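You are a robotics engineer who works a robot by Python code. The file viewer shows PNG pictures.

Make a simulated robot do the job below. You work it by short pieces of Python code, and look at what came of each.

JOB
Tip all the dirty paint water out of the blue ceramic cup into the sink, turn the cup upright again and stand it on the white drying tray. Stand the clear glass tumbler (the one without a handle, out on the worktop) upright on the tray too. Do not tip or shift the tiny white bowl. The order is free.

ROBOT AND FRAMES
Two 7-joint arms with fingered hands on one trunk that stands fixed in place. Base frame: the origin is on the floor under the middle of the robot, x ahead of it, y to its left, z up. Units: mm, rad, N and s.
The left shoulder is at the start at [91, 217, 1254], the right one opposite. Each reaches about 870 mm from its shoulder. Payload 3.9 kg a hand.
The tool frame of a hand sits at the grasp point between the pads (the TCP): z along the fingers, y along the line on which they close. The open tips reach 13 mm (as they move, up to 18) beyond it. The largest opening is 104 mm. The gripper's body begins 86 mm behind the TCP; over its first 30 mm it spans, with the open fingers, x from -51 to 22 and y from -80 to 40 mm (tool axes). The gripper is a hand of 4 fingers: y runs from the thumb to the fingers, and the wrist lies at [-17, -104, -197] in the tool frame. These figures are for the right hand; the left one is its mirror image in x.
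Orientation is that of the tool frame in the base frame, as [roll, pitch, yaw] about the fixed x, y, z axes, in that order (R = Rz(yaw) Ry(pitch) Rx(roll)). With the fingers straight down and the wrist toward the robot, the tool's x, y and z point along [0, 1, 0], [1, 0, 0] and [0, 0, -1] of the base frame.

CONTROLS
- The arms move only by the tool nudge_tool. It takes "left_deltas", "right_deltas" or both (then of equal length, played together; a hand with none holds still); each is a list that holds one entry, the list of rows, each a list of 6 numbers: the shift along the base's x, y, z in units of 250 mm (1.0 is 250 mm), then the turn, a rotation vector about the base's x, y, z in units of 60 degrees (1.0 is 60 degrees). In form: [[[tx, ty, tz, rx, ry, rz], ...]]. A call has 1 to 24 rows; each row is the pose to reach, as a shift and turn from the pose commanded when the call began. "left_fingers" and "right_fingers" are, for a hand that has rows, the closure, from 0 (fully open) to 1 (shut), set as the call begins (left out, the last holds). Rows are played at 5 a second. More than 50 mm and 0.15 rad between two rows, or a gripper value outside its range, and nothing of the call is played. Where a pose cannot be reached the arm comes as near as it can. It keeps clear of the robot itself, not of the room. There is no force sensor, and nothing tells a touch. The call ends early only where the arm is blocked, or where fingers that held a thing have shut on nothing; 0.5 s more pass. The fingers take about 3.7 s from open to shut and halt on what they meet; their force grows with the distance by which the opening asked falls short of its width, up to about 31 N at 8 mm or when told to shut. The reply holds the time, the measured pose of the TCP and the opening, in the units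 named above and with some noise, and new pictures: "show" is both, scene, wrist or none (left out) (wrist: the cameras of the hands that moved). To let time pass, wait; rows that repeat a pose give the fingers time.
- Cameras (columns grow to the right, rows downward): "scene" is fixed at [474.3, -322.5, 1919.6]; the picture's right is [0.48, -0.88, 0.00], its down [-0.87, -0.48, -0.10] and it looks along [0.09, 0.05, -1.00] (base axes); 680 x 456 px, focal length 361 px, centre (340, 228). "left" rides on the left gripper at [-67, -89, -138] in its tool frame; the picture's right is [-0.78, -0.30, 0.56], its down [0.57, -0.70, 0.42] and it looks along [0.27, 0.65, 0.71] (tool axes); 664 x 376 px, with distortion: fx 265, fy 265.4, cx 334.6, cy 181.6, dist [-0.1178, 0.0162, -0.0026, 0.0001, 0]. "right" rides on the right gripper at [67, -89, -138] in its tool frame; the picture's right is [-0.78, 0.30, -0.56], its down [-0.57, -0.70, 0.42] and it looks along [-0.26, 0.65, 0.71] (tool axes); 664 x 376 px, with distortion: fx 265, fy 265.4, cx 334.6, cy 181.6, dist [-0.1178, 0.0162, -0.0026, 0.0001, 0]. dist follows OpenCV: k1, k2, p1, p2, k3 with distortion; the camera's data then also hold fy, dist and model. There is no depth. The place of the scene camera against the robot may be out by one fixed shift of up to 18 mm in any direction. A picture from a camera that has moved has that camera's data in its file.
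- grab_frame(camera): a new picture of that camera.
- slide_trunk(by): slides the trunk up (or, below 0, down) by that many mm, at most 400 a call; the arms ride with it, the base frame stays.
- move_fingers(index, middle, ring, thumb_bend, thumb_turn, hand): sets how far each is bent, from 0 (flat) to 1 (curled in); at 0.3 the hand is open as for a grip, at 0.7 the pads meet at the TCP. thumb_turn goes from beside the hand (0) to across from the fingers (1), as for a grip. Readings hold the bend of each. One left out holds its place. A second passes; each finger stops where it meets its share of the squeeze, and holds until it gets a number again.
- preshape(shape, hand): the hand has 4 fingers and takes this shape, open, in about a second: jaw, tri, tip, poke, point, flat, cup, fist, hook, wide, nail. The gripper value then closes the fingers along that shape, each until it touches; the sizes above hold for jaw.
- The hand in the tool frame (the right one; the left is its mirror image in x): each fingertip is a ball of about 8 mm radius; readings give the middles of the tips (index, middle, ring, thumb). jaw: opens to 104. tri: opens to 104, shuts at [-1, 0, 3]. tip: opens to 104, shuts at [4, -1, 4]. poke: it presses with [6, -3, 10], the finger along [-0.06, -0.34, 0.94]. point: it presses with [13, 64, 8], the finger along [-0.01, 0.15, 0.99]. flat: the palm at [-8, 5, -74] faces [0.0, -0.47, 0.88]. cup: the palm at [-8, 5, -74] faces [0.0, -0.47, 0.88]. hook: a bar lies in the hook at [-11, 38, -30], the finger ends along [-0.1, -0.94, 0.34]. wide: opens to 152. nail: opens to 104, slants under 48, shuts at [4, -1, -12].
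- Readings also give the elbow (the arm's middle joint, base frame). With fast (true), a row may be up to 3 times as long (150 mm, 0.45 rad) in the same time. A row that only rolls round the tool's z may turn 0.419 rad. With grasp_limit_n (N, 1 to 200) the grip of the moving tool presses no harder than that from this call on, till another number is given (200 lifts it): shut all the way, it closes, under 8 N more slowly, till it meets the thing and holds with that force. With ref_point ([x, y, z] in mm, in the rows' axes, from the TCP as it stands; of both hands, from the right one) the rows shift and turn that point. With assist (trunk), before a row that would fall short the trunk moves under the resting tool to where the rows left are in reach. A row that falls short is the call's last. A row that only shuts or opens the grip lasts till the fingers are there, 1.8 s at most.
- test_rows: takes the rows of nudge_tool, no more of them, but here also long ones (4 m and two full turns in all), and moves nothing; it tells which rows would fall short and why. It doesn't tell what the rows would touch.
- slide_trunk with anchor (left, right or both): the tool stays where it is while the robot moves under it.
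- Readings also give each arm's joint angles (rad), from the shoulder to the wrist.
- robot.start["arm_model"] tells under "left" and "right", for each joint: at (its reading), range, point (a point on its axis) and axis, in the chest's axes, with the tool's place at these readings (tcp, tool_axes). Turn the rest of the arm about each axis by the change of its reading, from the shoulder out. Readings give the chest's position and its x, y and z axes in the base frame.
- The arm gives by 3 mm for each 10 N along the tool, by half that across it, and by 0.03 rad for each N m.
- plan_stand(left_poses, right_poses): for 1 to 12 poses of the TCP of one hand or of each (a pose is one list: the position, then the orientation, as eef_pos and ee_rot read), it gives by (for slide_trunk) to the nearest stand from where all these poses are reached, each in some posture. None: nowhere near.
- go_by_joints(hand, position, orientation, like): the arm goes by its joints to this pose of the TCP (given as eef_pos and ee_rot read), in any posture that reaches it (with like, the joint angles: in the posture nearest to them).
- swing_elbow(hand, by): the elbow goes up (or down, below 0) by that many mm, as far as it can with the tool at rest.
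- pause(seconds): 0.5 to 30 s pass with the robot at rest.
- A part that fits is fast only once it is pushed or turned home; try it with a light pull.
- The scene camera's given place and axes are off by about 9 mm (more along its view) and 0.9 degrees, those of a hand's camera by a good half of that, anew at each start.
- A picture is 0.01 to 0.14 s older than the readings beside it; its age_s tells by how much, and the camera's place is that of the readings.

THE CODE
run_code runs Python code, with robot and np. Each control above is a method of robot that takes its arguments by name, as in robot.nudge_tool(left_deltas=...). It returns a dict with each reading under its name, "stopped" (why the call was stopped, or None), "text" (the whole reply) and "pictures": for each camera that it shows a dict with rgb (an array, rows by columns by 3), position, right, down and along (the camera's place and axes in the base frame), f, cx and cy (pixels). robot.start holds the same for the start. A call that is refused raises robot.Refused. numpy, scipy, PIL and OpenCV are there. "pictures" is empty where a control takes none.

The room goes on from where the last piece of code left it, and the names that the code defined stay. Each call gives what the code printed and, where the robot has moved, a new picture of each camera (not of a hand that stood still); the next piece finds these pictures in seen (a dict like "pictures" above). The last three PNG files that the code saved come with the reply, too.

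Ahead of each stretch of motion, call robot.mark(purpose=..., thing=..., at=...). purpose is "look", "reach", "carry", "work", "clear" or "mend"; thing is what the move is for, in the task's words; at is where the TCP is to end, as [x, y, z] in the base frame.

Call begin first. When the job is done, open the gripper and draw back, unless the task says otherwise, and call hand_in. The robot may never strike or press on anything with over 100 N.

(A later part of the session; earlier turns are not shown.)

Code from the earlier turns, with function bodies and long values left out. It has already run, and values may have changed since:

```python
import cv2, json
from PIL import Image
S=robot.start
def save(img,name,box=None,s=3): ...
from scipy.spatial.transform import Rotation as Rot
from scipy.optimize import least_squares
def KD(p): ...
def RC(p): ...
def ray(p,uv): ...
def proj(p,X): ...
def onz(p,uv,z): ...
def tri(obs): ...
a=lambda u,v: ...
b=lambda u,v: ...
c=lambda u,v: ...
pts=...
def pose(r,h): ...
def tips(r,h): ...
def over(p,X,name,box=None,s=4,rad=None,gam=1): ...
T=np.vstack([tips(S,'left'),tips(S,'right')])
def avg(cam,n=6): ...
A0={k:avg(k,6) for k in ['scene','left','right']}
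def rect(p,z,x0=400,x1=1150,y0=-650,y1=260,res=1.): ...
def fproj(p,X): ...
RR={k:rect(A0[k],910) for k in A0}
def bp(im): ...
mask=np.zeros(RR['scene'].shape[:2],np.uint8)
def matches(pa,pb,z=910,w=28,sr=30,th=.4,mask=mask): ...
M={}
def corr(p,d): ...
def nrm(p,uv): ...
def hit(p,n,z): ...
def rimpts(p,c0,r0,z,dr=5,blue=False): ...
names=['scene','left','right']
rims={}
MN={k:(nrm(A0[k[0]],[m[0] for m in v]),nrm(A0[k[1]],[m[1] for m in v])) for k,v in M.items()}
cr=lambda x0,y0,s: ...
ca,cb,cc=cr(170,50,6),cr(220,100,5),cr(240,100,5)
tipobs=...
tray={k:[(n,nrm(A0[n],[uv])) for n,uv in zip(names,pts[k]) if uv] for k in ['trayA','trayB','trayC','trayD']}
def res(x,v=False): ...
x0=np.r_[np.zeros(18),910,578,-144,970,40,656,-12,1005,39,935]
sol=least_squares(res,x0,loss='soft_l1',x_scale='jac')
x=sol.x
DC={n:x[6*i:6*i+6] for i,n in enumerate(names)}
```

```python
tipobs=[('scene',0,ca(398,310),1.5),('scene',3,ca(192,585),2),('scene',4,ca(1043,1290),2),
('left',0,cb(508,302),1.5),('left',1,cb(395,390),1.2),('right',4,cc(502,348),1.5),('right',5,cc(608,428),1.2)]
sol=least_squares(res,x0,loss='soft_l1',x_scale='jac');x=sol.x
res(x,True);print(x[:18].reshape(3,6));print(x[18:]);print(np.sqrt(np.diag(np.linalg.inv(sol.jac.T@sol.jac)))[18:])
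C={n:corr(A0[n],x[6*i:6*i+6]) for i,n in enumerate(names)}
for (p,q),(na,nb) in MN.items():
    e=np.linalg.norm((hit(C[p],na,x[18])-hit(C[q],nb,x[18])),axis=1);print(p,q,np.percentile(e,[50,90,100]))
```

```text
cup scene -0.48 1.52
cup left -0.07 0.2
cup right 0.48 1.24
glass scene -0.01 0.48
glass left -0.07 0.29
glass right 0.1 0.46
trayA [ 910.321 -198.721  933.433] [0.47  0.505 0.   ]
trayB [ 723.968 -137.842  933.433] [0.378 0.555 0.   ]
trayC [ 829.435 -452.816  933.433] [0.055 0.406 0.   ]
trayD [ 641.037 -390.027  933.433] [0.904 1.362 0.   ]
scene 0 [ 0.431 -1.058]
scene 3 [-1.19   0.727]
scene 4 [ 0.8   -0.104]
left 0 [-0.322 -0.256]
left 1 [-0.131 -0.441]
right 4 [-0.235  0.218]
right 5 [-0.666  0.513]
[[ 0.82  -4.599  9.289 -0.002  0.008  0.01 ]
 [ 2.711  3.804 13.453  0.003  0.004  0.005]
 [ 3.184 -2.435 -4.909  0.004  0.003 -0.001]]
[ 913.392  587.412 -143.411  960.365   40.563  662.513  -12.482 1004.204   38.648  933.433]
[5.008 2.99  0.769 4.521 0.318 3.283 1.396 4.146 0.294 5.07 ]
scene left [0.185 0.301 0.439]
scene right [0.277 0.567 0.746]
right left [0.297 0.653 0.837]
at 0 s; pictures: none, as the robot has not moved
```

```python
DC={n:x[6*i:6*i+6] for i,n in enumerate(names)};C0={n:corr(A0[n],DC[n]) for n in names}
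over(C0['scene'],None,'a.png',(270,165,330,225),14,gam=.7)
over(C0['left'],None,'b.png',(390,180,630,290),6,gam=.7)
over(C0['right'],None,'c.png',(110,40,220,190),8,gam=.7)
p=C0['scene']
for n,uv,z in [('sinkFL',(333,240),915),('sinkBL',(452,205),915),('sinkBR',(508,368),915),('sinkFR',(378,405),915),('drain',(415,294),760),('spout',(459,309),1150),('tapbase',(497,279),920),('edge1',(231,68),913),('edge2',(310,330),913),('wall1',(433,12),913),('wall2',(565,395),913),('bowl',pts['bowl'][0],950)]: print(n,onz(p,uv,z))
print(tri([(C0['scene'],(415,294)),(C0['right'],(302,308))]))
print(tri([(C0['scene'],(459,309)),(C0['right'],(418,294))]))
print(tri([(C0['scene'],pts['bowl'][0]),(C0['left'],pts['bowl'][1])]))
```

```text
sinkFL [ 528.589 -280.524  915.   ]
sinkBL [ 771.969 -526.633  915.   ]
sinkBR [ 448.353 -856.167  915.   ]
sinkFR [ 200.176 -592.925  915.   ]
drain [ 508.61  -582.502  760.   ]
spout [ 514.593 -588.335 1150.   ]
tapbase [ 646.297 -724.992  920.   ]
edge1 [827.233 215.464 913.   ]
edge2 [ 285.205 -341.247  913.   ]
wall1 [1260.7   -220.544  913.   ]
wall2 [  457.262 -1022.064   913.   ]
bowl [ 749.549 -374.55   950.   ]
(array([ 511.328, -580.701,  754.845]), array([3.897, 3.897]))
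(array([ 516.593, -599.345, 1117.478]), array([0.652, 0.652]))
(array([ 749.822, -374.929,  946.808]), array([0.637, 0.637]))
at 0 s; pictures: a.png, b.png, c.png
```

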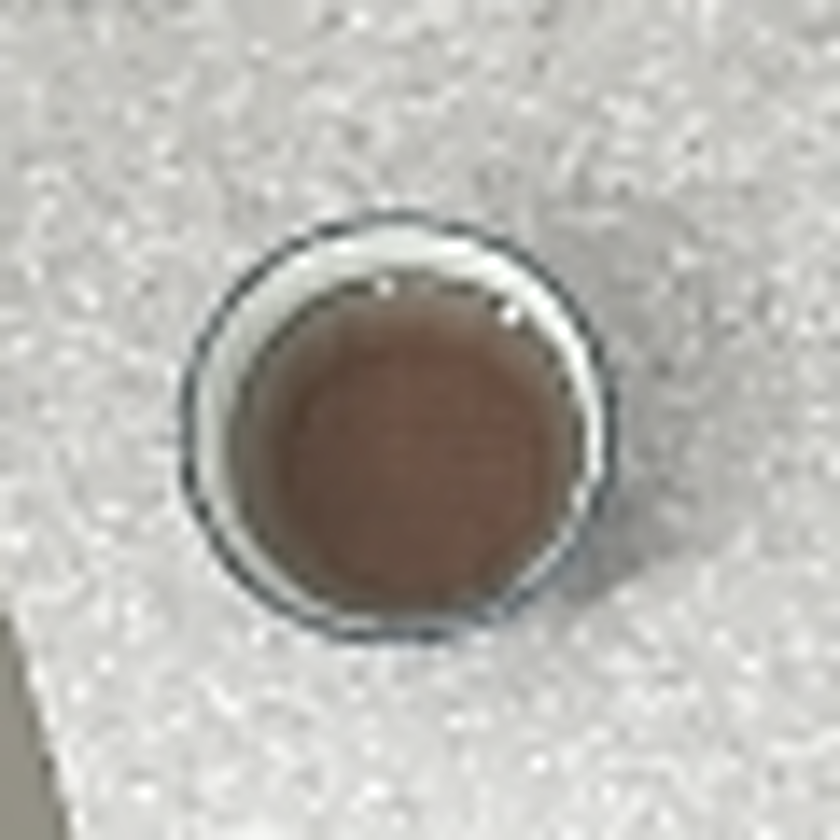

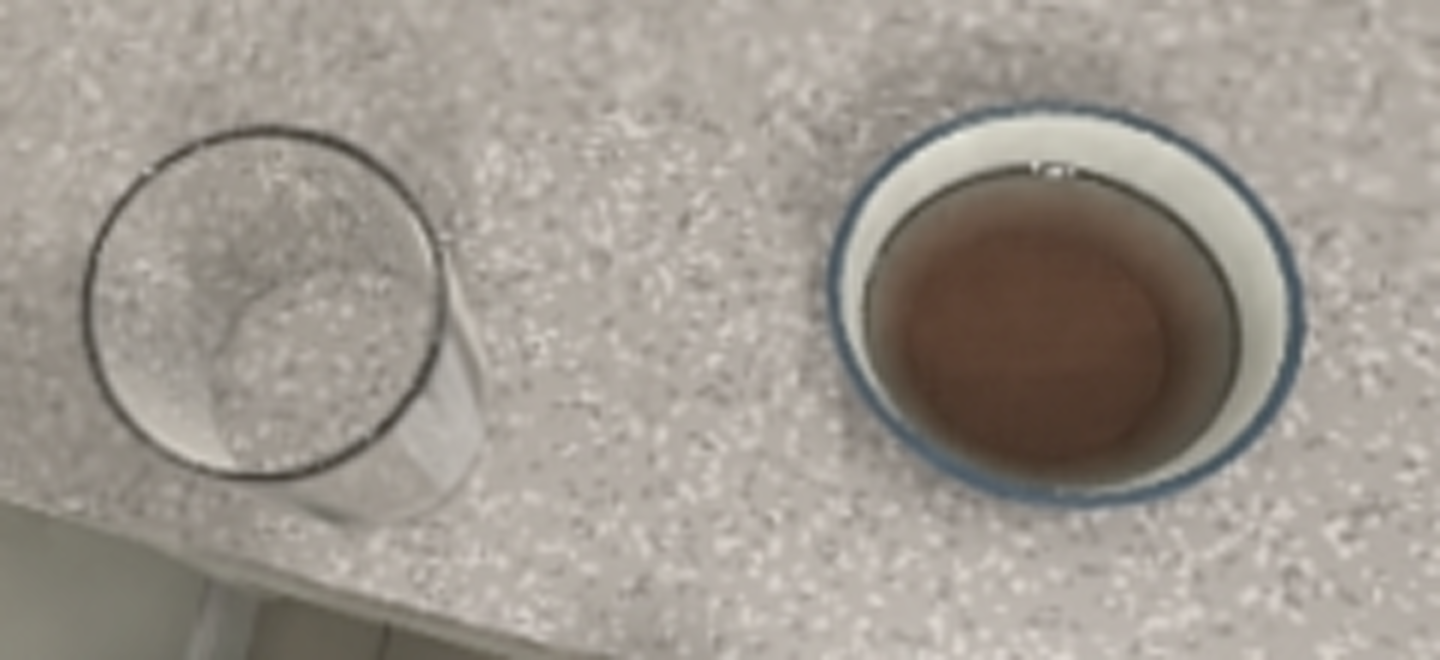

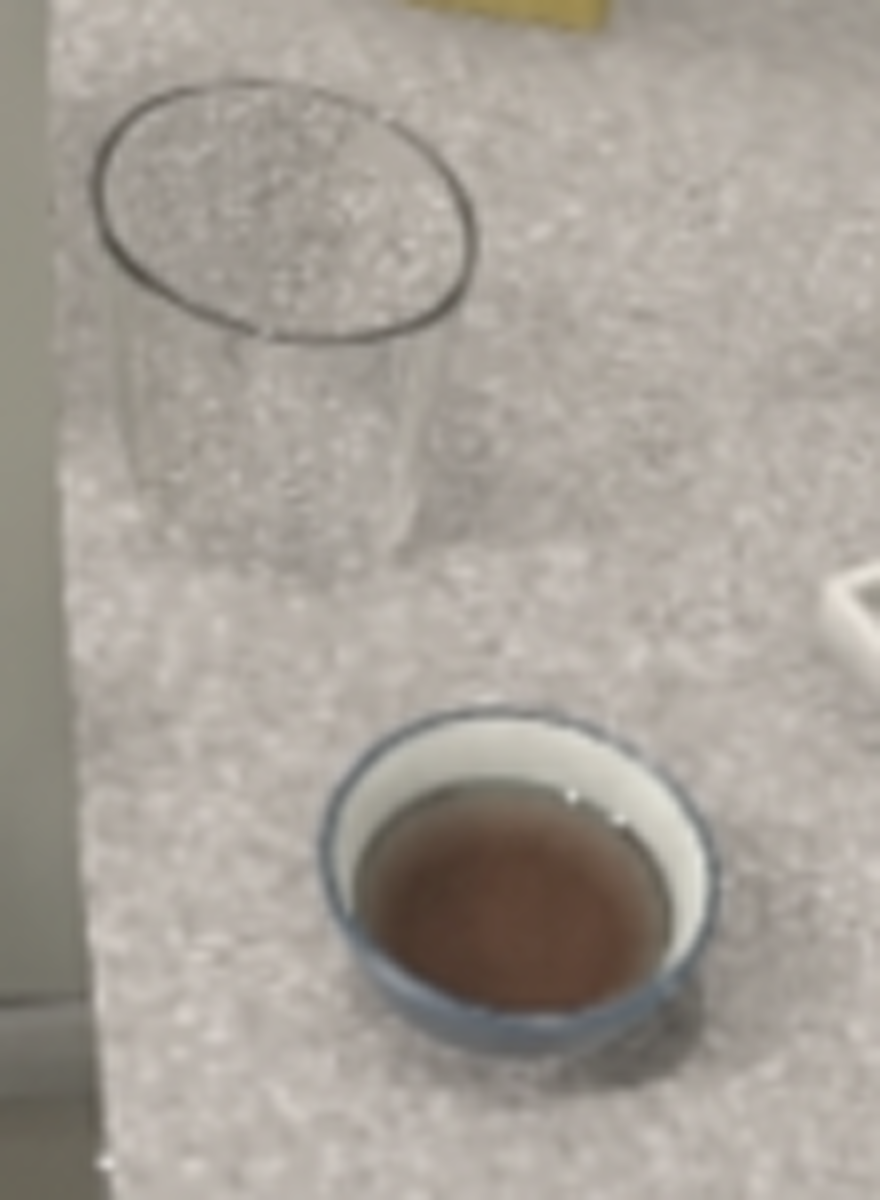

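```python
pR,RRt=pose(S,'right')
def toolhit(uv,xx):
    o,d=ray(C0['right'],uv);o=RRt.T@(o-pR);d=RRt.T@d;return o+d*(xx-o[0])/d[0]
for n,uv,xx in [('thumbIP',cc(310,1040),9),('thumbMCP',cc(490,865),11),('idxDIP',cc(512,297),20),('idxPIP',cc(597,250),22),('idxMCP',cc(830,150),24),('nail',cc(258,1225),0)]:
    print(n,toolhit(uv,xx),toolhit(uv,xx+3))
def circ(c,r,z,n=60):
    t=np.linspace(0,2*np.pi,n,endpoint=False);return np.c_[c[0]+r*np.cos(t),c[1]+r*np.sin(t),np.full(n,z)]
def fitc(p,uvs,z):
    H=np.array([onz(p,u,z) for u in uvs])[:,:2]
    s=np.linalg.lstsq(np.c_[2*H,np.ones(len(H))],(H**2).sum(1),rcond=None)[0];return s[:2],np.sqrt(s[2]+s[:2]@s[:2])
l=cr(390,180,6);r_=cr(110,40,8)
for z in [940,945,950,960,965]:
    print(z,'water',fitc(C0['left'],[l(866,310),l(1030,168),l(1238,340),l(1170,215),l(910,215),l(1190,440)],z),fitc(C0['right'],[r_(355,890),r_(500,780),r_(672,920),r_(620,825),r_(400,815)],z))
    print(z,'rim',fitc(C0['left'],[l(826,290),l(1040,100),l(1304,320),l(1090,506),l(900,155),l(1240,455)],z),fitc(C0['right'],[r_(319,850),r_(500,705),r_(720,880),r_(660,760),r_(370,750)],z))
print('floor',fitc(C0['left'],[l(905,335),l(1030,225),l(1168,350),l(1050,460)],920))
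print('glass base',fitc(C0['left'],[l(218,380),l(350,268),l(488,400),l(365,520)],914))
AM=S['arm_model']
def fk(h,q,chest=np.array([0,0,1235.3])):
    m=AM[h];R=np.eye(3);t=np.zeros(3);Pp=[];Ax=[]
    for i in range(7):
        p=np.array(m['point'][i]);ax=np.array(m['axis'][i]);ax=ax/np.linalg.norm(ax)
        Pp.append(R@p+t+chest);Ax.append(R@ax)
        Ri=Rot.from_rotvec(ax*(q[i]-m['at'][i])).as_matrix()
        t=t+R@(p-Ri@p);R=R@Ri
    return R@np.array(m['tcp'])+t+chest,R@np.array(m['tool_axes']).T,np.array(Pp),np.array(Ax)
def ik(h,q,p,R,chest=np.array([0,0,1235.3])):
    q=np.array(q,float);lim=np.array(AM[h]['range'])
    for it in range(80):
        t,Rc,Pp,Ax=fk(h,q,chest)
        e=np.r_[(p-t)/300,Rot.from_matrix(R@Rc.T).as_rotvec()]
        if np.linalg.norm(e)<1e-4: break
        J=np.vstack([np.cross(Ax,t-Pp).T/300,Ax.T])
        dq=J.T@np.linalg.solve(J@J.T+1e-3*np.eye(6),e);dq*=min(1,.2/np.abs(dq).max())
        q=np.clip(q+dq,lim[:,0],lim[:,1])
    return q,np.linalg.norm(e[:3])*300
RD=np.array([[0,1,0],[1,0,0],[0,0,-1.]]).T
Rz=lambda d:Rot.from_euler('z',d,degrees=True).as_matrix()
eul=lambda R:Rot.from_matrix(R).as_euler('xyz')
for P in [(757,-203,985),(788,-296,950),(810,-292,950),(830,-235,985)]:
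    print(P,robot.plan_stand(right_poses=[list(P)+list(eul(RD))])['text'])
print(robot.plan_stand(left_poses=[[757,-203,985]+list(eul(Rz(-25)@RD))])['text'])
```

```text
thumbIP [  9.    -54.661 -15.121] [ 12.    -56.479 -21.762]
thumbMCP [ 11.    -41.258 -42.935] [ 14.    -43.861 -48.319]
idxDIP [ 20.     51.599 -14.088] [ 23.     42.549 -22.354]
idxPIP [ 22.     38.041 -41.724] [ 25.     29.495 -48.51 ]
idxMCP [ 24.     13.183 -87.207] [ 27.      5.978 -91.125]
nail [  0.    -70.203   0.438] [  3.    -71.078  -6.007]
940 water (array([ 587.363, -144.081]), np.float64(34.093876081166194)) (array([ 587.983, -142.686]), np.float64(33.963912206274465))
940 rim (array([ 590.355, -149.463]), np.float64(43.798854068968495)) (array([ 599.351, -136.714]), np.float64(43.642022379863334))
945 water (array([ 586.594, -142.753]), np.float64(33.66736019370032)) (array([ 585.308, -144.11 ]), np.float64(33.60640610210291))
945 rim (array([ 589.548, -148.068]), np.float64(43.25092848055808)) (array([ 596.557, -138.2  ]), np.float64(43.182643928288165))
950 water (array([ 585.824, -141.425]), np.float64(33.24084430622596)) (array([ 582.633, -145.534]), np.float64(33.24889999794487))
950 rim (array([ 588.741, -146.673]), np.float64(42.703002892140745)) (array([ 593.762, -139.687]), np.float64(42.72326547671187))
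960 water (array([ 584.285, -138.77 ]), np.float64(32.387812531304384)) (array([ 577.283, -148.382]), np.float64(32.533887789625496))
960 rim (array([ 587.128, -143.883]), np.float64(41.60715171531083)) (array([ 588.173, -142.661]), np.float64(41.80450857356134))
965 water (array([ 583.516, -137.442]), np.float64(31.96129664382784)) (array([ 574.609, -149.806]), np.float64(32.1763816854659))
965 rim (array([ 586.321, -142.488]), np.float64(41.059226126894124)) (array([ 585.379, -144.148]), np.float64(41.34513012199278))
floor (array([ 588.706, -144.998]), np.float64(25.91628888354867))
glass base (array([664.066, -12.739]), np.float64(33.949636830559506))
(757, -203, 985) by: 0.0
(788, -296, 950) by: None
(810, -292, 950) by: None
(830, -235, 985) by: None
by: None
at 0 s; pictures: scene
```

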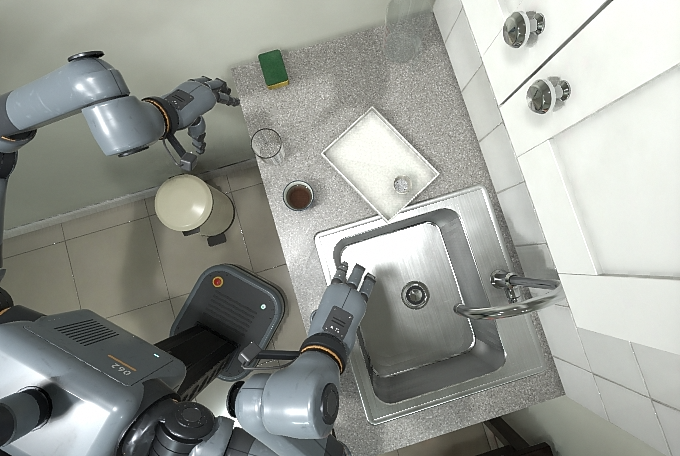

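```python
def rows_for(p0,R0,poses):
    return [[list(map(float,np.r_[(np.array(p)-p0)/250,Rot.from_matrix(R@R0.T).as_rotvec()/(np.pi/3)])) for p,R in poses]]
def tiltR(az,t):
    # tool rotation that lowers the rim point at azimuth az (deg from tool y toward tool +x) by tilt t
    d=np.array([np.sin(np.radians(az)),np.cos(np.radians(az)),0]);ax=np.cross(d,[0,0,1.])
    return Rot.from_rotvec(ax*np.radians(t)).as_matrix(),d
cupT=np.array([-6,0,-6.])
def pourpose(lip,yaw,az,t):
    Rt,d=tiltR(az,t);R=Rz(yaw)@RD@Rt
    return np.array(lip)-R@(cupT+41.6*d),R
def sim(poses,q=None,v=True):
    q=np.array(S['right_joint angles'] if q is None else q);p0,R0=fk('right',q)[:2]
    for p,R in poses:
        rv=Rot.from_matrix(R@R0.T).as_rotvec()
        for s in np.linspace(0,1,11)[1:]:
            q,e=ik('right',q,p0+s*(np.array(p)-p0),Rot.from_rotvec(s*rv).as_matrix()@R0)
        p0,R0=np.array(p,float),R;Pp=fk('right',q)[2]
        if v: print(p0.round(),'q',q.round(2),'e',round(e,1),'elb',Pp[3].round(),'wr',Pp[5].round(),'cam',(p0+R@[67,-89,-138]).round())
pre=[((587,-137,1045),RD),((587,-137,955),RD),((587,-137,1010),RD)]
for nm,lip,az,y0,y1 in [('pron',(520,-500,1000),80,0,0),('pron',(530,-490,1000),80,0,20),('pron',(510,-500,1000),80,-20,-20),('sup',(500,-450,1020),-90,-25,-45)]:
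    ps=pre+[pourpose(lip,y0+(y1-y0)*t/105,az,t) for t in (0,35,70,105,50,0)]+[((728,-287,1010),RD),((728,-287,958),RD)]
    print(nm,y0,y1);sim(ps)
    print(robot.test_rows(right_deltas=rows_for(pR,RRt,ps))['text'])
```

```text
pron 0 0
[ 587. -137. 1045.] q [ 0.88  1.03 -0.86  2.11  0.76 -1.44  1.16] e 0.0 elb [ 276. -428. 1168.] wr [ 483. -154. 1242.] cam [ 498.  -70. 1183.]
[ 587. -137.  955.] q [ 0.76  0.98 -0.98  2.03  0.56 -1.29  1.2 ] e 0.0 elb [ 261. -425. 1132.] wr [ 483. -154. 1152.] cam [ 498.  -70. 1093.]
[ 587. -137. 1010.] q [ 0.83  1.01 -0.91  2.09  0.68 -1.38  1.17] e 0.0 elb [ 270. -428. 1154.] wr [ 483. -154. 1207.] cam [ 498.  -70. 1148.]
[ 513. -535.  994.] q [ 0.21  1.98 -0.65  1.87  1.74 -0.43  0.21] e 0.0 elb [  94. -493. 1340.] wr [ 408. -552. 1191.] cam [ 424. -468. 1132.]
[ 513. -532. 1016.] q [ 0.19  1.84 -0.57  2.06  0.75 -0.97  0.7 ] e 0.0 elb [ 103. -504. 1303.] wr [ 429. -432. 1196.] cam [ 436. -396. 1100.]
[ 516. -517. 1031.] q [ 0.43  1.46 -0.84  2.02  0.14 -1.59  0.47] e 0.0 elb [ 153. -501. 1202.] wr [ 447. -330. 1131.] cam [ 444. -355. 1031.]
[ 520. -496. 1036.] q [ 0.59  1.22 -1.2   1.75 -0.37 -1.85  0.24] e 0.0 elb [ 199. -473. 1151.] wr [ 456. -283. 1019.] cam [ 443. -361.  952.]
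[ 514. -527. 1023.] q [ 0.28  1.66 -0.63  2.08  0.49 -1.29  0.61] e 0.0 elb [ 120. -509. 1252.] wr [ 438. -383. 1176.] cam [ 440. -374. 1073.]
[ 513. -535.  994.] q [ 0.14  1.99 -0.59  1.86  1.75 -0.42  0.21] e 0.0 elb [  95. -493. 1341.] wr [ 408. -552. 1191.] cam [ 424. -468. 1132.]
[ 728. -287. 1010.] q [ 0.92  0.96 -0.8   1.45  0.91 -1.11  0.64] e 0.0 elb [ 291. -412. 1167.] wr [ 623. -304. 1207.] cam [ 639. -220. 1148.]
[ 728. -287.  958.] q [ 0.86  0.92 -0.83  1.4   0.85 -1.02  0.65] e 0.0 elb [ 287. -407. 1147.] wr [ 624. -304. 1155.] cam [ 639. -220. 1096.]
every row is in reach
right fingertips at the last pose, as now bent (base frame): [[787.0, -275.0, 955.0], [788.0, -298.0, 954.0], [787.0, -322.0, 958.0], [668.0, -287.0, 957.0]]
pron 0 20
[ 587. -137. 1045.] q [ 0.88  1.03 -0.86  2.11  0.76 -1.44  1.16] e 0.0 elb [ 276. -428. 1168.] wr [ 483. -154. 1242.] cam [ 498.  -70. 1183.]
[ 587. -137.  955.] q [ 0.76  0.98 -0.98  2.03  0.56 -1.29  1.2 ] e 0.0 elb [ 261. -425. 1132.] wr [ 483. -154. 1152.] cam [ 498.  -70. 1093.]
[ 587. -137. 1010.] q [ 0.83  1.01 -0.91  2.09  0.68 -1.38  1.17] e 0.0 elb [ 270. -428. 1154.] wr [ 483. -154. 1207.] cam [ 498.  -70. 1148.]
[ 523. -525.  994.] q [ 0.23  1.94 -0.64  1.87  1.65 -0.46  0.28] e 0.0 elb [  97. -497. 1329.] wr [ 418. -542. 1191.] cam [ 434. -458. 1132.]
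[ 527. -523. 1016.] q [ 0.23  1.83 -0.61  2.05  0.75 -0.89  0.61] e 0.0 elb [ 105. -505. 1301.] wr [ 432. -433. 1196.] cam [ 435. -396. 1100.]
[ 530. -508. 1031.] q [ 0.32  1.57 -0.79  2.09  0.07 -1.34  0.45] e 0.0 elb [ 130. -508. 1225.] wr [ 420. -341. 1131.] cam [ 422. -367. 1031.]
[ 528. -487. 1036.] q [ 0.37  1.37 -1.08  1.9  -0.6  -1.54  0.31] e 0.0 elb [ 149. -496. 1170.] wr [ 395. -308. 1019.] cam [ 410. -386.  952.]
[ 529. -518. 1023.] q [ 0.26  1.71 -0.65  2.09  0.46 -1.12  0.56] e 0.0 elb [ 114. -509. 1268.] wr [ 430. -388. 1176.] cam [ 431. -379. 1073.]
[ 523. -525.  994.] q [ 0.2   1.94 -0.61  1.87  1.65 -0.46  0.28] e 0.0 elb [  97. -497. 1329.] wr [ 418. -542. 1191.] cam [ 434. -458. 1132.]
[ 728. -287. 1010.] q [ 0.93  0.97 -0.82  1.45  0.92 -1.1   0.64] e 0.0 elb [ 291. -413. 1170.] wr [ 624. -304. 1207.] cam [ 639. -220. 1148.]
[ 728. -287.  958.] q [ 0.87  0.93 -0.85  1.4   0.86 -1.01  0.66] e 0.0 elb [ 288. -408. 1150.] wr [ 624. -304. 1155.] cam [ 639. -220. 1096.]
every row is in reach
right fingertips at the last pose, as now bent (base frame): [[787.0, -275.0, 955.0], [788.0, -298.0, 954.0], [787.0, -322.0, 958.0], [668.0, -287.0, 957.0]]
pron -20 -20
[ 587. -137. 1045.] q [ 0.88  1.03 -0.86  2.11  0.76 -1.44  1.16] e 0.0 elb [ 276. -428. 1168.] wr [ 483. -154. 1242.] cam [ 498.  -70. 1183.]
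[ 587. -137.  955.] q [ 0.76  0.98 -0.98  2.03  0.56 -1.29  1.2 ] e 0.0 elb [ 261. -425. 1132.] wr [ 483. -154. 1152.] cam [ 498.  -70. 1093.]
[ 587. -137. 1010.] q [ 0.83  1.01 -0.91  2.09  0.68 -1.38  1.17] e 0.0 elb [ 270. -428. 1154.] wr [ 483. -154. 1207.] cam [ 498.  -70. 1148.]
[ 491. -530.  994.] q [ 0.07  2.14 -0.69  2.03  1.08 -0.36  1.21] e 0.0 elb [  90. -476. 1376.] wr [ 387. -510. 1191.] cam [ 431. -437. 1132.]
[ 493. -528. 1016.] q [ 0.24  1.65 -0.51  2.04  0.73 -1.39  0.86] e 0.0 elb [ 118. -510. 1253.] wr [ 448. -405. 1196.] cam [ 467. -374. 1100.]
[ 500. -515. 1031.] q [ 0.62  1.31 -0.94  1.86  0.27 -1.91  0.55] e 0.0 elb [ 198. -482. 1181.] wr [ 500. -315. 1131.] cam [ 488. -338. 1031.]
[ 511. -496. 1036.] q [ 0.52  0.91 -0.89  1.45 -0.49 -2.01  0.01] e 0.1 elb [ 220. -424. 1083.] wr [ 524. -274. 1019.] cam [ 485. -343.  952.]
[ 495. -523. 1023.] q [ 0.21  0.91 -0.19  1.88  0.   -1.81  0.24] e 0.0 elb [ 154. -444. 1064.] wr [ 473. -362. 1176.] cam [ 478. -354. 1073.]
[ 491. -530.  994.] q [ 0.03  0.63  0.43  1.96  0.53 -1.54  0.21] e 0.0 elb [ 107. -403. 1010.] wr [ 387. -510. 1191.] cam [ 431. -437. 1132.]
[ 728. -287. 1010.] q [ 0.75  0.49 -0.19  1.36  0.45 -1.38  0.28] e 0.0 elb [ 300. -324. 1076.] wr [ 624. -304. 1207.] cam [ 639. -220. 1148.]
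[ 728. -287.  958.] q [ 0.69  0.47 -0.21  1.31  0.42 -1.27  0.28] e 0.0 elb [ 288. -321. 1059.] wr [ 624. -304. 1155.] cam [ 639. -220. 1096.]
every row is in reach
right fingertips at the last pose, as now bent (base frame): [[787.0, -275.0, 955.0], [788.0, -298.0, 954.0], [787.0, -322.0, 958.0], [668.0, -287.0, 957.0]]
sup -25 -45
[ 587. -137. 1045.] q [ 0.88  1.03 -0.86  2.11  0.76 -1.44  1.16] e 0.0 elb [ 276. -428. 1168.] wr [ 483. -154. 1242.] cam [ 498.  -70. 1183.]
[ 587. -137.  955.] q [ 0.76  0.98 -0.98  2.03  0.56 -1.29  1.2 ] e 0.0 elb [ 261. -425. 1132.] wr [ 483. -154. 1152.] cam [ 498.  -70. 1093.]
[ 587. -137. 1010.] q [ 0.83  1.01 -0.91  2.09  0.68 -1.38  1.17] e 0.0 elb [ 270. -428. 1154.] wr [ 483. -154. 1207.] cam [ 498.  -70. 1148.]
[ 520. -407. 1014.] q [ 0.22  1.85 -0.52  2.23  0.92 -0.94  1.41] e 0.0 elb [ 104. -503. 1307.] wr [ 418. -378. 1211.] cam [ 468. -309. 1152.]
[ 522. -414. 1042.] q [ 0.67  2.12 -1.29  2.15  0.4  -0.08  2.28] e 0.0 elb [  61. -484. 1363.] wr [ 367. -467. 1194.] cam [ 434. -388. 1194.]
[ 514. -433. 1063.] q [ 1.95  2.28 -2.57  2.15  1.35  0.24  1.39] e 0.0 elb [   6. -492. 1286.] wr [ 314. -517. 1114.] cam [ 378. -461. 1173.]
[ 495. -455. 1068.] q [ 1.53  1.79 -2.57  2.02  1.72  1.31  1.56] e 0.0 elb [ 128. -499. 1313.] wr [ 290. -512. 1000.] cam [ 326. -498. 1097.]
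[ 520. -421. 1053.] q [ 0.61  2.16 -1.06  2.17  2.48  0.05  0.5 ] e 0.0 elb [  61. -478. 1375.] wr [ 342. -495. 1166.] cam [ 411. -422. 1193.]
[ 520. -407. 1014.] q [-0.59  2.57 -0.1   2.09  2.86  0.15  0.47] e 64.1 elb [ 185. -396. 1434.] wr [ 360. -446. 1137.] cam [ 468. -309. 1152.]
[ 728. -287. 1010.] q [-1.15  2.57  0.85  1.36  1.72 -0.43  0.81] e 140.9 elb [ 244. -399. 1370.] wr [ 586. -399. 1285.] cam [ 639. -220. 1148.]
[ 728. -287.  958.] q [-1.15  2.57  0.74  1.38  1.57 -0.28  1.01] e 180.3 elb [ 243. -401. 1368.] wr [ 579. -414. 1261.] cam [ 639. -220. 1096.]
every row is in reach
right fingertips at the last pose, as now bent (base frame): [[787.0, -275.0, 955.0], [788.0, -298.0, 954.0], [787.0, -322.0, 958.0], [668.0, -287.0, 957.0]]
at 0 s; pictures: scene
```

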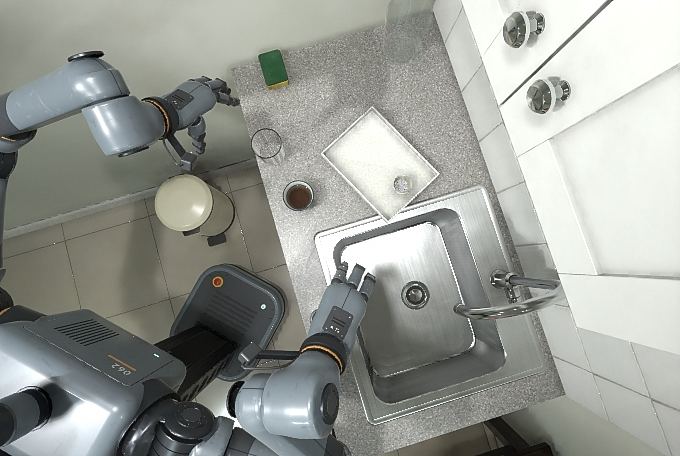

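```python
from scipy.interpolate import CubicSpline, PchipInterpolator
cmd={'right':(np.array([423.4,-344.8,1271.8]),RD.copy()),'left':(np.array([610.,25.2,1214.2]),RD.copy())}
def ease(n):
    t=np.arange(1,n+1)/n;return .5-.5*np.cos(np.pi*t)
def mj(n):
    t=np.arange(1,n+1)/n;return 10*t**3-15*t**4+6*t**5
def bez(P,s):
    P=[np.array(p,float) for p in P]
    while len(P)>1: P=[(1-s)*a_+s*b_ for a_,b_ in zip(P[:-1],P[1:])]
    return P[0]
def path(h,ctrl,R1,n,prof=ease):
    p0,R0=cmd[h];rv=Rot.from_matrix(R1@R0.T).as_rotvec()
    ss=np.linspace(0,1,200);B=np.array([bez([p0]+list(ctrl),s) for s in ss]);L=np.r_[0,np.cumsum(np.linalg.norm(np.diff(B,axis=0),axis=1)+1e-9)];L/=L[-1]
    return [(bez([p0]+list(ctrl),np.interp(s,L,ss)),Rot.from_rotvec(rv*s).as_matrix()@R0) for s in prof(n)]
def play(right=None,left=None,**kw):
    global last
    if right: kw['right_deltas']=rows_for(*cmd['right'],right)
    if left: kw['left_deltas']=rows_for(*cmd['left'],left)
    last=robot.nudge_tool(**kw)
    if right: cmd['right']=(np.array(right[-1][0],float),right[-1][1])
    if left: cmd['left']=(np.array(left[-1][0],float),left[-1][1])
    print('stopped:',last['stopped']);print('\n'.join(t for t in last['text'].split('\n') if left or not t.startswith('left')))
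    return last
robot.mark(purpose='reach',thing='blue ceramic cup',at=[587,-137,955])
play(right=path('right',[(587,-137,1120),(587,-137,1020)],RD,14),left=path('left',[(490,220,1220)],RD,14))
A1={k:avg(k,4) for k in names};S1=last
C1={n:corr(A1[n],DC[n]) for n in names}
G=np.vstack([circ((587.3,-143.4),41.6,961.5),circ((662.5,-12.5),38.6,1004.2)])
over(C1['right'],G,'a.png',None,2)
over(C1['scene'],np.vstack([tips(S1,'right'),tips(S1,'left')]),'b.png',(230,140,350,260),10,8)
```

```text
stopped: None
clock: 3.3
left_eef_pos: [490.7, 219.1, 1221.9]
left_ee_rot: [3.14, 0.0, 1.571]
left_gripper_width: 103.6
left_shape: jaw
left_bend: [0.3, 0.3, 0.3, 0.3, 0.98]
left_fingertips: [[-12.7, 59.5, 4.0], [10.3, 60.1, 4.3], [35.0, 60.2, -0.4], [-0.4, -60.0, 0.8]]
left_joint angles: [1.066, 1.587, -0.492, 2.012, -1.639, 1.487, -2.402]
left_elbow: [183.2, 489.1, 1307.0]
right_eef_pos: [587.0, -135.7, 1018.8]
right_ee_rot: [-3.141, 0.0, 1.571]
right_gripper_width: 103.8
right_shape: jaw
right_bend: [0.3, 0.3, 0.3, 0.3, 0.98]
right_fingertips: [[12.0, 58.9, 3.1], [-11.5, 60.0, 4.6], [-34.6, 60.4, -0.2], [0.3, -59.3, 1.0]]
right_joint angles: [0.836, 1.011, -0.89, 2.094, 0.696, -1.403, 1.166]
right_elbow: [269.6, -427.6, 1155.0]
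left joints allow a turn about the tool's z of: [0.349, -5.585]
right joints allow a turn about the tool's z of: [1.92, -3.84]
trunk travel left (down, up): [-688.0, 252.0]
chest position: [0.2, 0.4, 1235.3]
chest axes: [[1.0, -0.0001, -0.0002], [0.0001, 1.0, 0.0], [0.0002, 0.0, 1.0]]
at 3 s; pictures: scene, right, left, a.png, b.png
```

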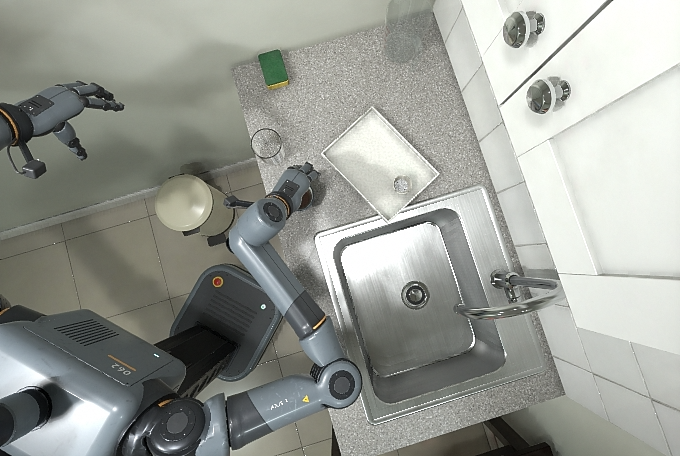

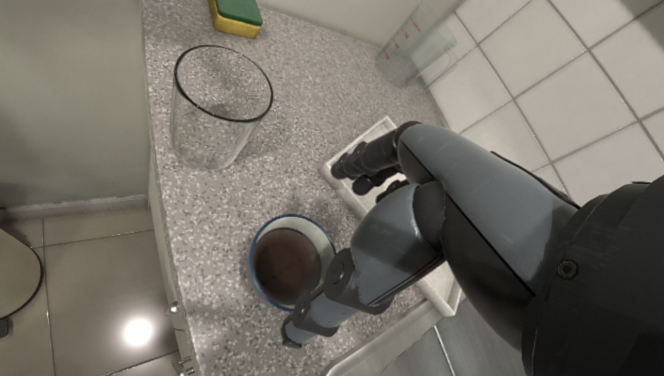

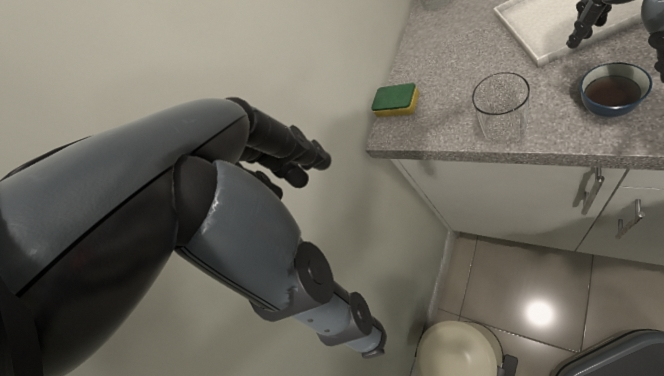

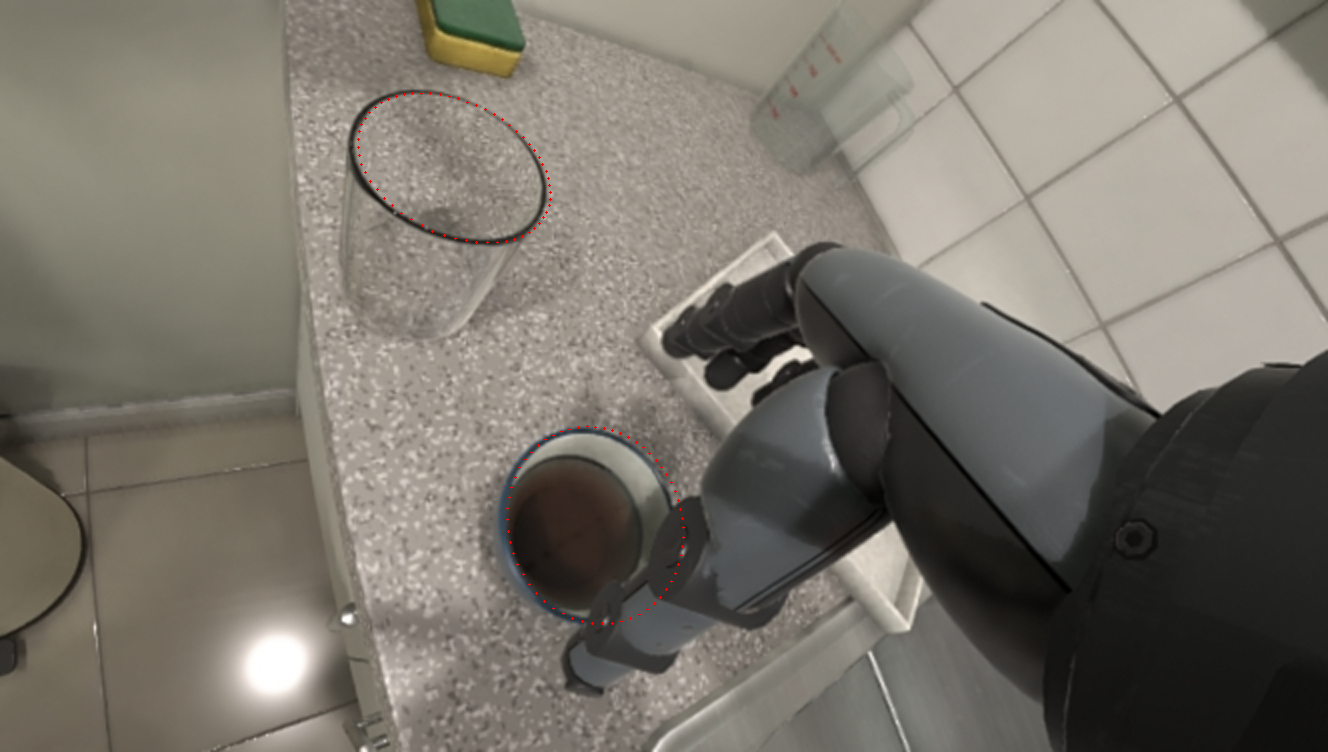

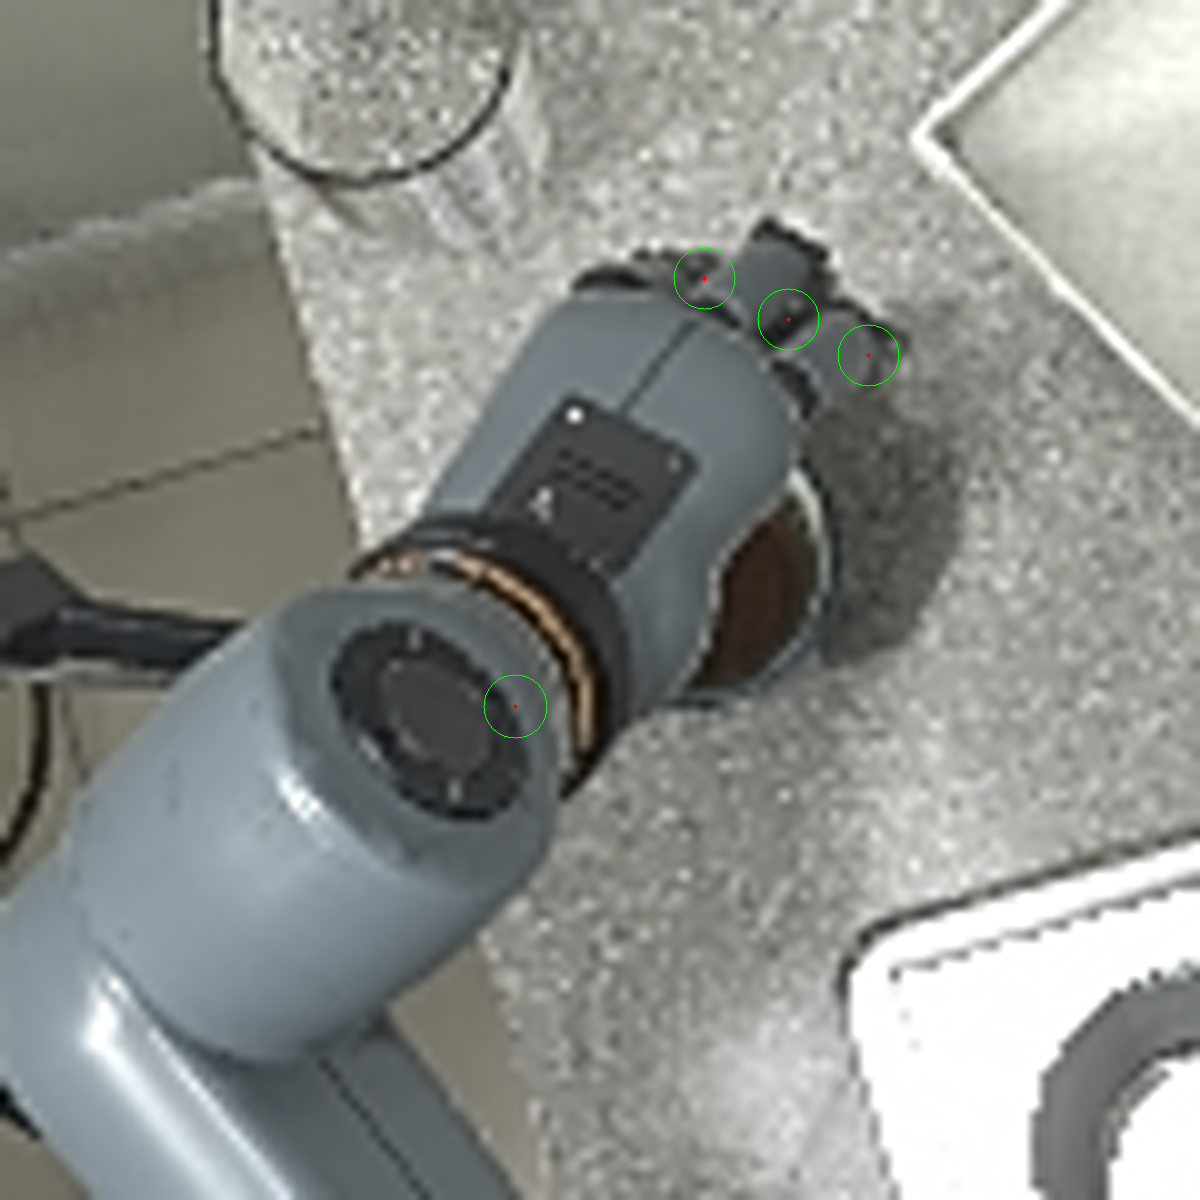

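```python
V={'scene':A0['scene'],'left':A0['left'],'right':A0['right'],'left1':A1['left'],'right1':A1['right']}
mask2=np.zeros_like(mask);cv2.fillPoly(mask2,[np.array([[60,330],[350,30],[570,30],[470,180],[380,430],[480,560],[470,630],[520,740],[460,740]])],1)
for cx,cy,r in [(140,260,75),(255,480,70),(395,560,58),(430,40,70)]: cv2.circle(mask2,(cx,cy),r,0,-1)
for q in ['left','right']:
    mm=matches(C0['left'],C1[q],z=913.4,w=20,sr=14,th=.6,mask=mask2);print(q,len(mm),np.median([m[3] for m in mm],0))
    MN['left',q+'1']=(nrm(A0['left'],[m[0] for m in mm]),nrm(A1[q],[m[1] for m in mm]))
def rimblue(p,c0,r0,z,dr=6):
    g=p['rgb'].astype(np.float32);g=g[...,2]-g[...,0]-.15*g.mean(2);out=[]
    for t in np.linspace(0,2*np.pi,48,endpoint=False):
        if np.dot([np.cos(t),np.sin(t)],(p['position'][:2]-c0)/np.linalg.norm(p['position'][:2]-c0))>.3: continue
        rs=np.linspace(r0-dr,r0+dr,51);uv=fproj(p,np.c_[c0[0]+rs*np.cos(t),c0[1]+rs*np.sin(t),np.full(51,z)]).astype(np.float32)
        v=cv2.remap(p['rgb'][...,0].astype(np.float32),uv[None,:,0],uv[None,:,1],cv2.INTER_CUBIC)[0];k=v.argmin()
        if 0<k<50 and min(v[0],v[-1])>v[k]+15: out.append(uv[k])
    return np.array(out)
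CC={'scene':C0['scene'],'left':C0['left'],'right':C0['right'],'left1':C1['left'],'right1':C1['right']}
for n in V:
    rims['cup',n]=nrm(V[n],rimblue(CC[n],np.array([587,-143.]),40.5,961.5,5))
    rims['glass',n]=nrm(V[n],rimpts(CC[n],(662.5,-12.5),38.6,1004.2))
def cams(x):
    C={}
    for j,n in enumerate(V):
        i=names.index(n.rstrip('1'));C[n]=corr(V[n],x[6*i:6*i+6]+x[28+6*j:34+6*j])
    return C
def res2(x,v=False):
    C=cams(x)
    r=[x[0:3]/np.array([9,9,12]),x[3:6]/.01,x[6:9]/np.array([3.5,3.5,6]),x[9:12]/.006,x[12:15]/np.array([3.5,3.5,6]),x[15:18]/.006,(x[28:].reshape(-1,6)/np.array([.5,.5,.5,.001,.001,.001])).ravel()]
    for (p,q),(na,nb) in MN.items():
        e=(hit(C[p],na,x[18])-hit(C[q],nb,x[18]))[:,:2];r.append(e.ravel()/1.5)
        if v: print(p,q,np.median(np.linalg.norm(e,axis=1)))
    for j,o in enumerate(['cup','glass']):
        cx,cy,z,rad=x[19+4*j:23+4*j]
        for n in V:
            h=hit(C[n],rims[o,n],z);e=np.hypot(h[:,0]-cx,h[:,1]-cy)-rad;r.append(e/1.)
            if v: print(o,n,len(e),e.mean().round(2),e.std().round(2))
    for k,ob in tray.items():
        H=np.array([hit(C[n],m,x[27])[0] for n,m in ob]);r.append((H-H.mean(0))[:,:2].ravel()/2)
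        if v: print(k,H.mean(0),H.std(0))
    for n,i,uv,s in tipobs:
        e=fproj(C[n],T[i])[0]-uv;r.append(e/s)
        if v: print(n,i,e)
    return np.concatenate(r)
sol=least_squares(res2,np.r_[x,np.zeros(30)],loss='soft_l1',x_scale='jac');x2=sol.x
res2(x2,True);print(x2[:18].reshape(3,6));print(x2[18:28]);print(np.sqrt(np.diag(np.linalg.inv(sol.jac.T@sol.jac)))[18:28]);print(x2[28:].reshape(-1,6))
DC={n:x2[6*i:6*i+6] for i,n in enumerate(names)};CC=cams(x2)
over(CC['left1'],tips(S1,'right'),'a.png',(460,0,664,150),7,8,.7)
```

```text
left 124 [-2.347 -0.452  0.   ]
right 119 [-2.88   2.265  0.   ]
scene left 0.20563107506321793
scene right 0.2588072302009067
right left 0.3281998339655219
left left1 0.19643833696981944
left right1 0.1712125248752727
cup scene 29 0.08 0.39
cup left 29 0.02 0.23
cup right 29 0.07 0.24
cup left1 28 -0.06 0.37
cup right1 14 -0.23 0.21
glass scene 47 -0.17 0.85
glass left 48 -0.12 0.29
glass right 48 -0.03 0.8
glass left1 48 0.09 0.45
glass right1 48 0.11 0.42
trayA [ 911.16  -197.634  931.879] [0.471 0.513 0.   ]
trayB [ 724.647 -137.141  931.879] [0.395 0.459 0.   ]
trayC [ 830.812 -452.054  931.879] [0.057 0.427 0.   ]
trayD [ 642.234 -389.836  931.879] [0.939 1.12  0.   ]
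scene 0 [ 0.44 -0.82]
scene 3 [-1.281  0.974]
scene 4 [0.526 0.615]
left 0 [-0.347 -0.967]
left 1 [-0.265 -1.096]
right 4 [-0.857  0.349]
right 5 [-1.148  0.78 ]
[[ 1.777 -6.519  9.814 -0.003  0.007  0.008]
 [ 2.734  3.682 14.283  0.001  0.003  0.003]
 [ 4.525 -2.367 -3.384  0.005  0.001 -0.003]]
[ 911.635  587.81  -143.109  959.078   40.604  662.923  -11.81  1003.008   38.717  931.879]
[1.971 1.586 0.76  1.884 0.183 1.608 0.799 1.771 0.118 2.586]
[[ 0.005 -0.016  0.013 -0.     0.     0.   ]
 [ 0.109  0.077  0.08  -0.     0.001  0.001]
 [-0.21  -0.062 -0.298  0.    -0.001 -0.   ]
 [-0.063 -0.024 -0.04   0.    -0.001 -0.001]
 [ 0.289  0.022  0.267  0.     0.001 -0.   ]]
at 3 s; pictures: a.png
```

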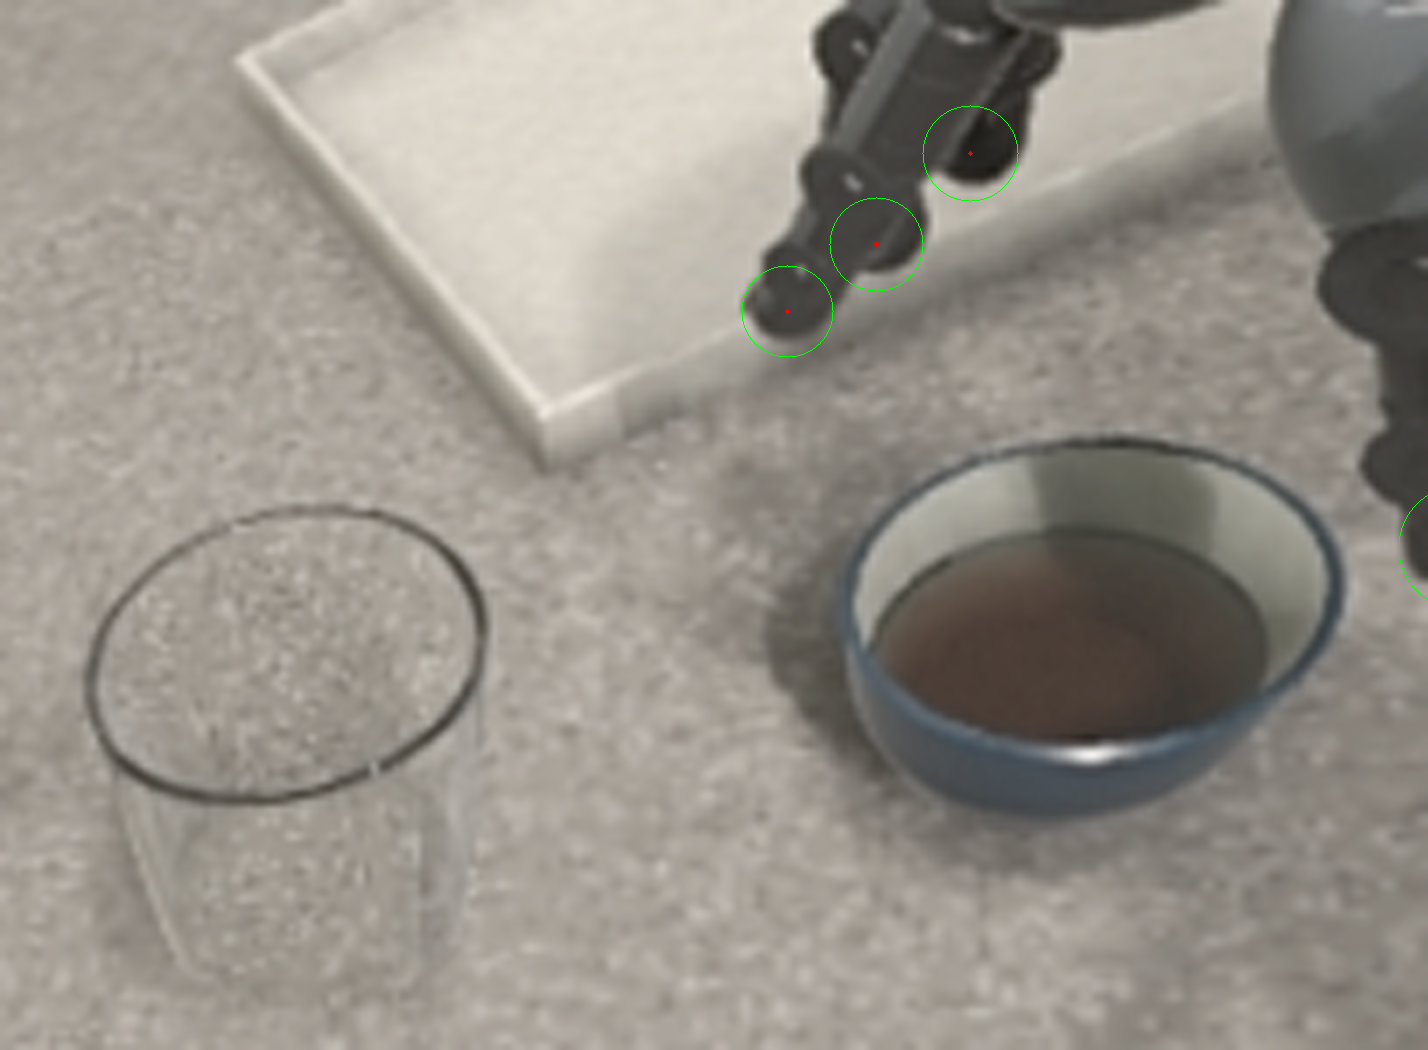

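```python
play(right=path('right',[(587.5,-137.8,952.5)],RD,6),right_fingers=0.05)
def look(n=3,cams_=names): return {k:corr(avg(k,n),DC[k]) for k in cams_}
L=look()
over(L['left'],tips(last,'right'),'a.png',(540,10,664,140),9,8,.7)
over(L['right'],circ((587.8,-143.1),40.6,959),'b.png',(240,110,460,370),4,None,.7)
```

```text
stopped: None
clock: 4.9
right_eef_pos: [587.7, -139.3, 952.9]
right_ee_rot: [-3.141, 0.0, 1.571]
right_gripper_width: 94.2
right_shape: jaw
right_bend: [0.32, 0.32, 0.32, 0.35, 0.98]
right_fingertips: [[11.8, 57.1, 4.3], [-10.9, 57.9, 3.8], [-34.9, 57.2, 0.2], [0.0, -57.4, 2.0]]
right_joint angles: [0.752, 0.979, -0.979, 2.03, 0.559, -1.286, 1.197]
right_elbow: [259.4, -425.2, 1130.0]
right joints allow a turn about the tool's z of: [1.92, -3.84]
trunk travel left (down, up): [-688.0, 252.0]
chest position: [0.2, 0.4, 1234.8]
chest axes: [[1.0, 0.0, -0.0002], [0.0, 1.0, 0.0], [0.0002, 0.0, 1.0]]
at 5 s; pictures: scene, right, a.png, b.png
```

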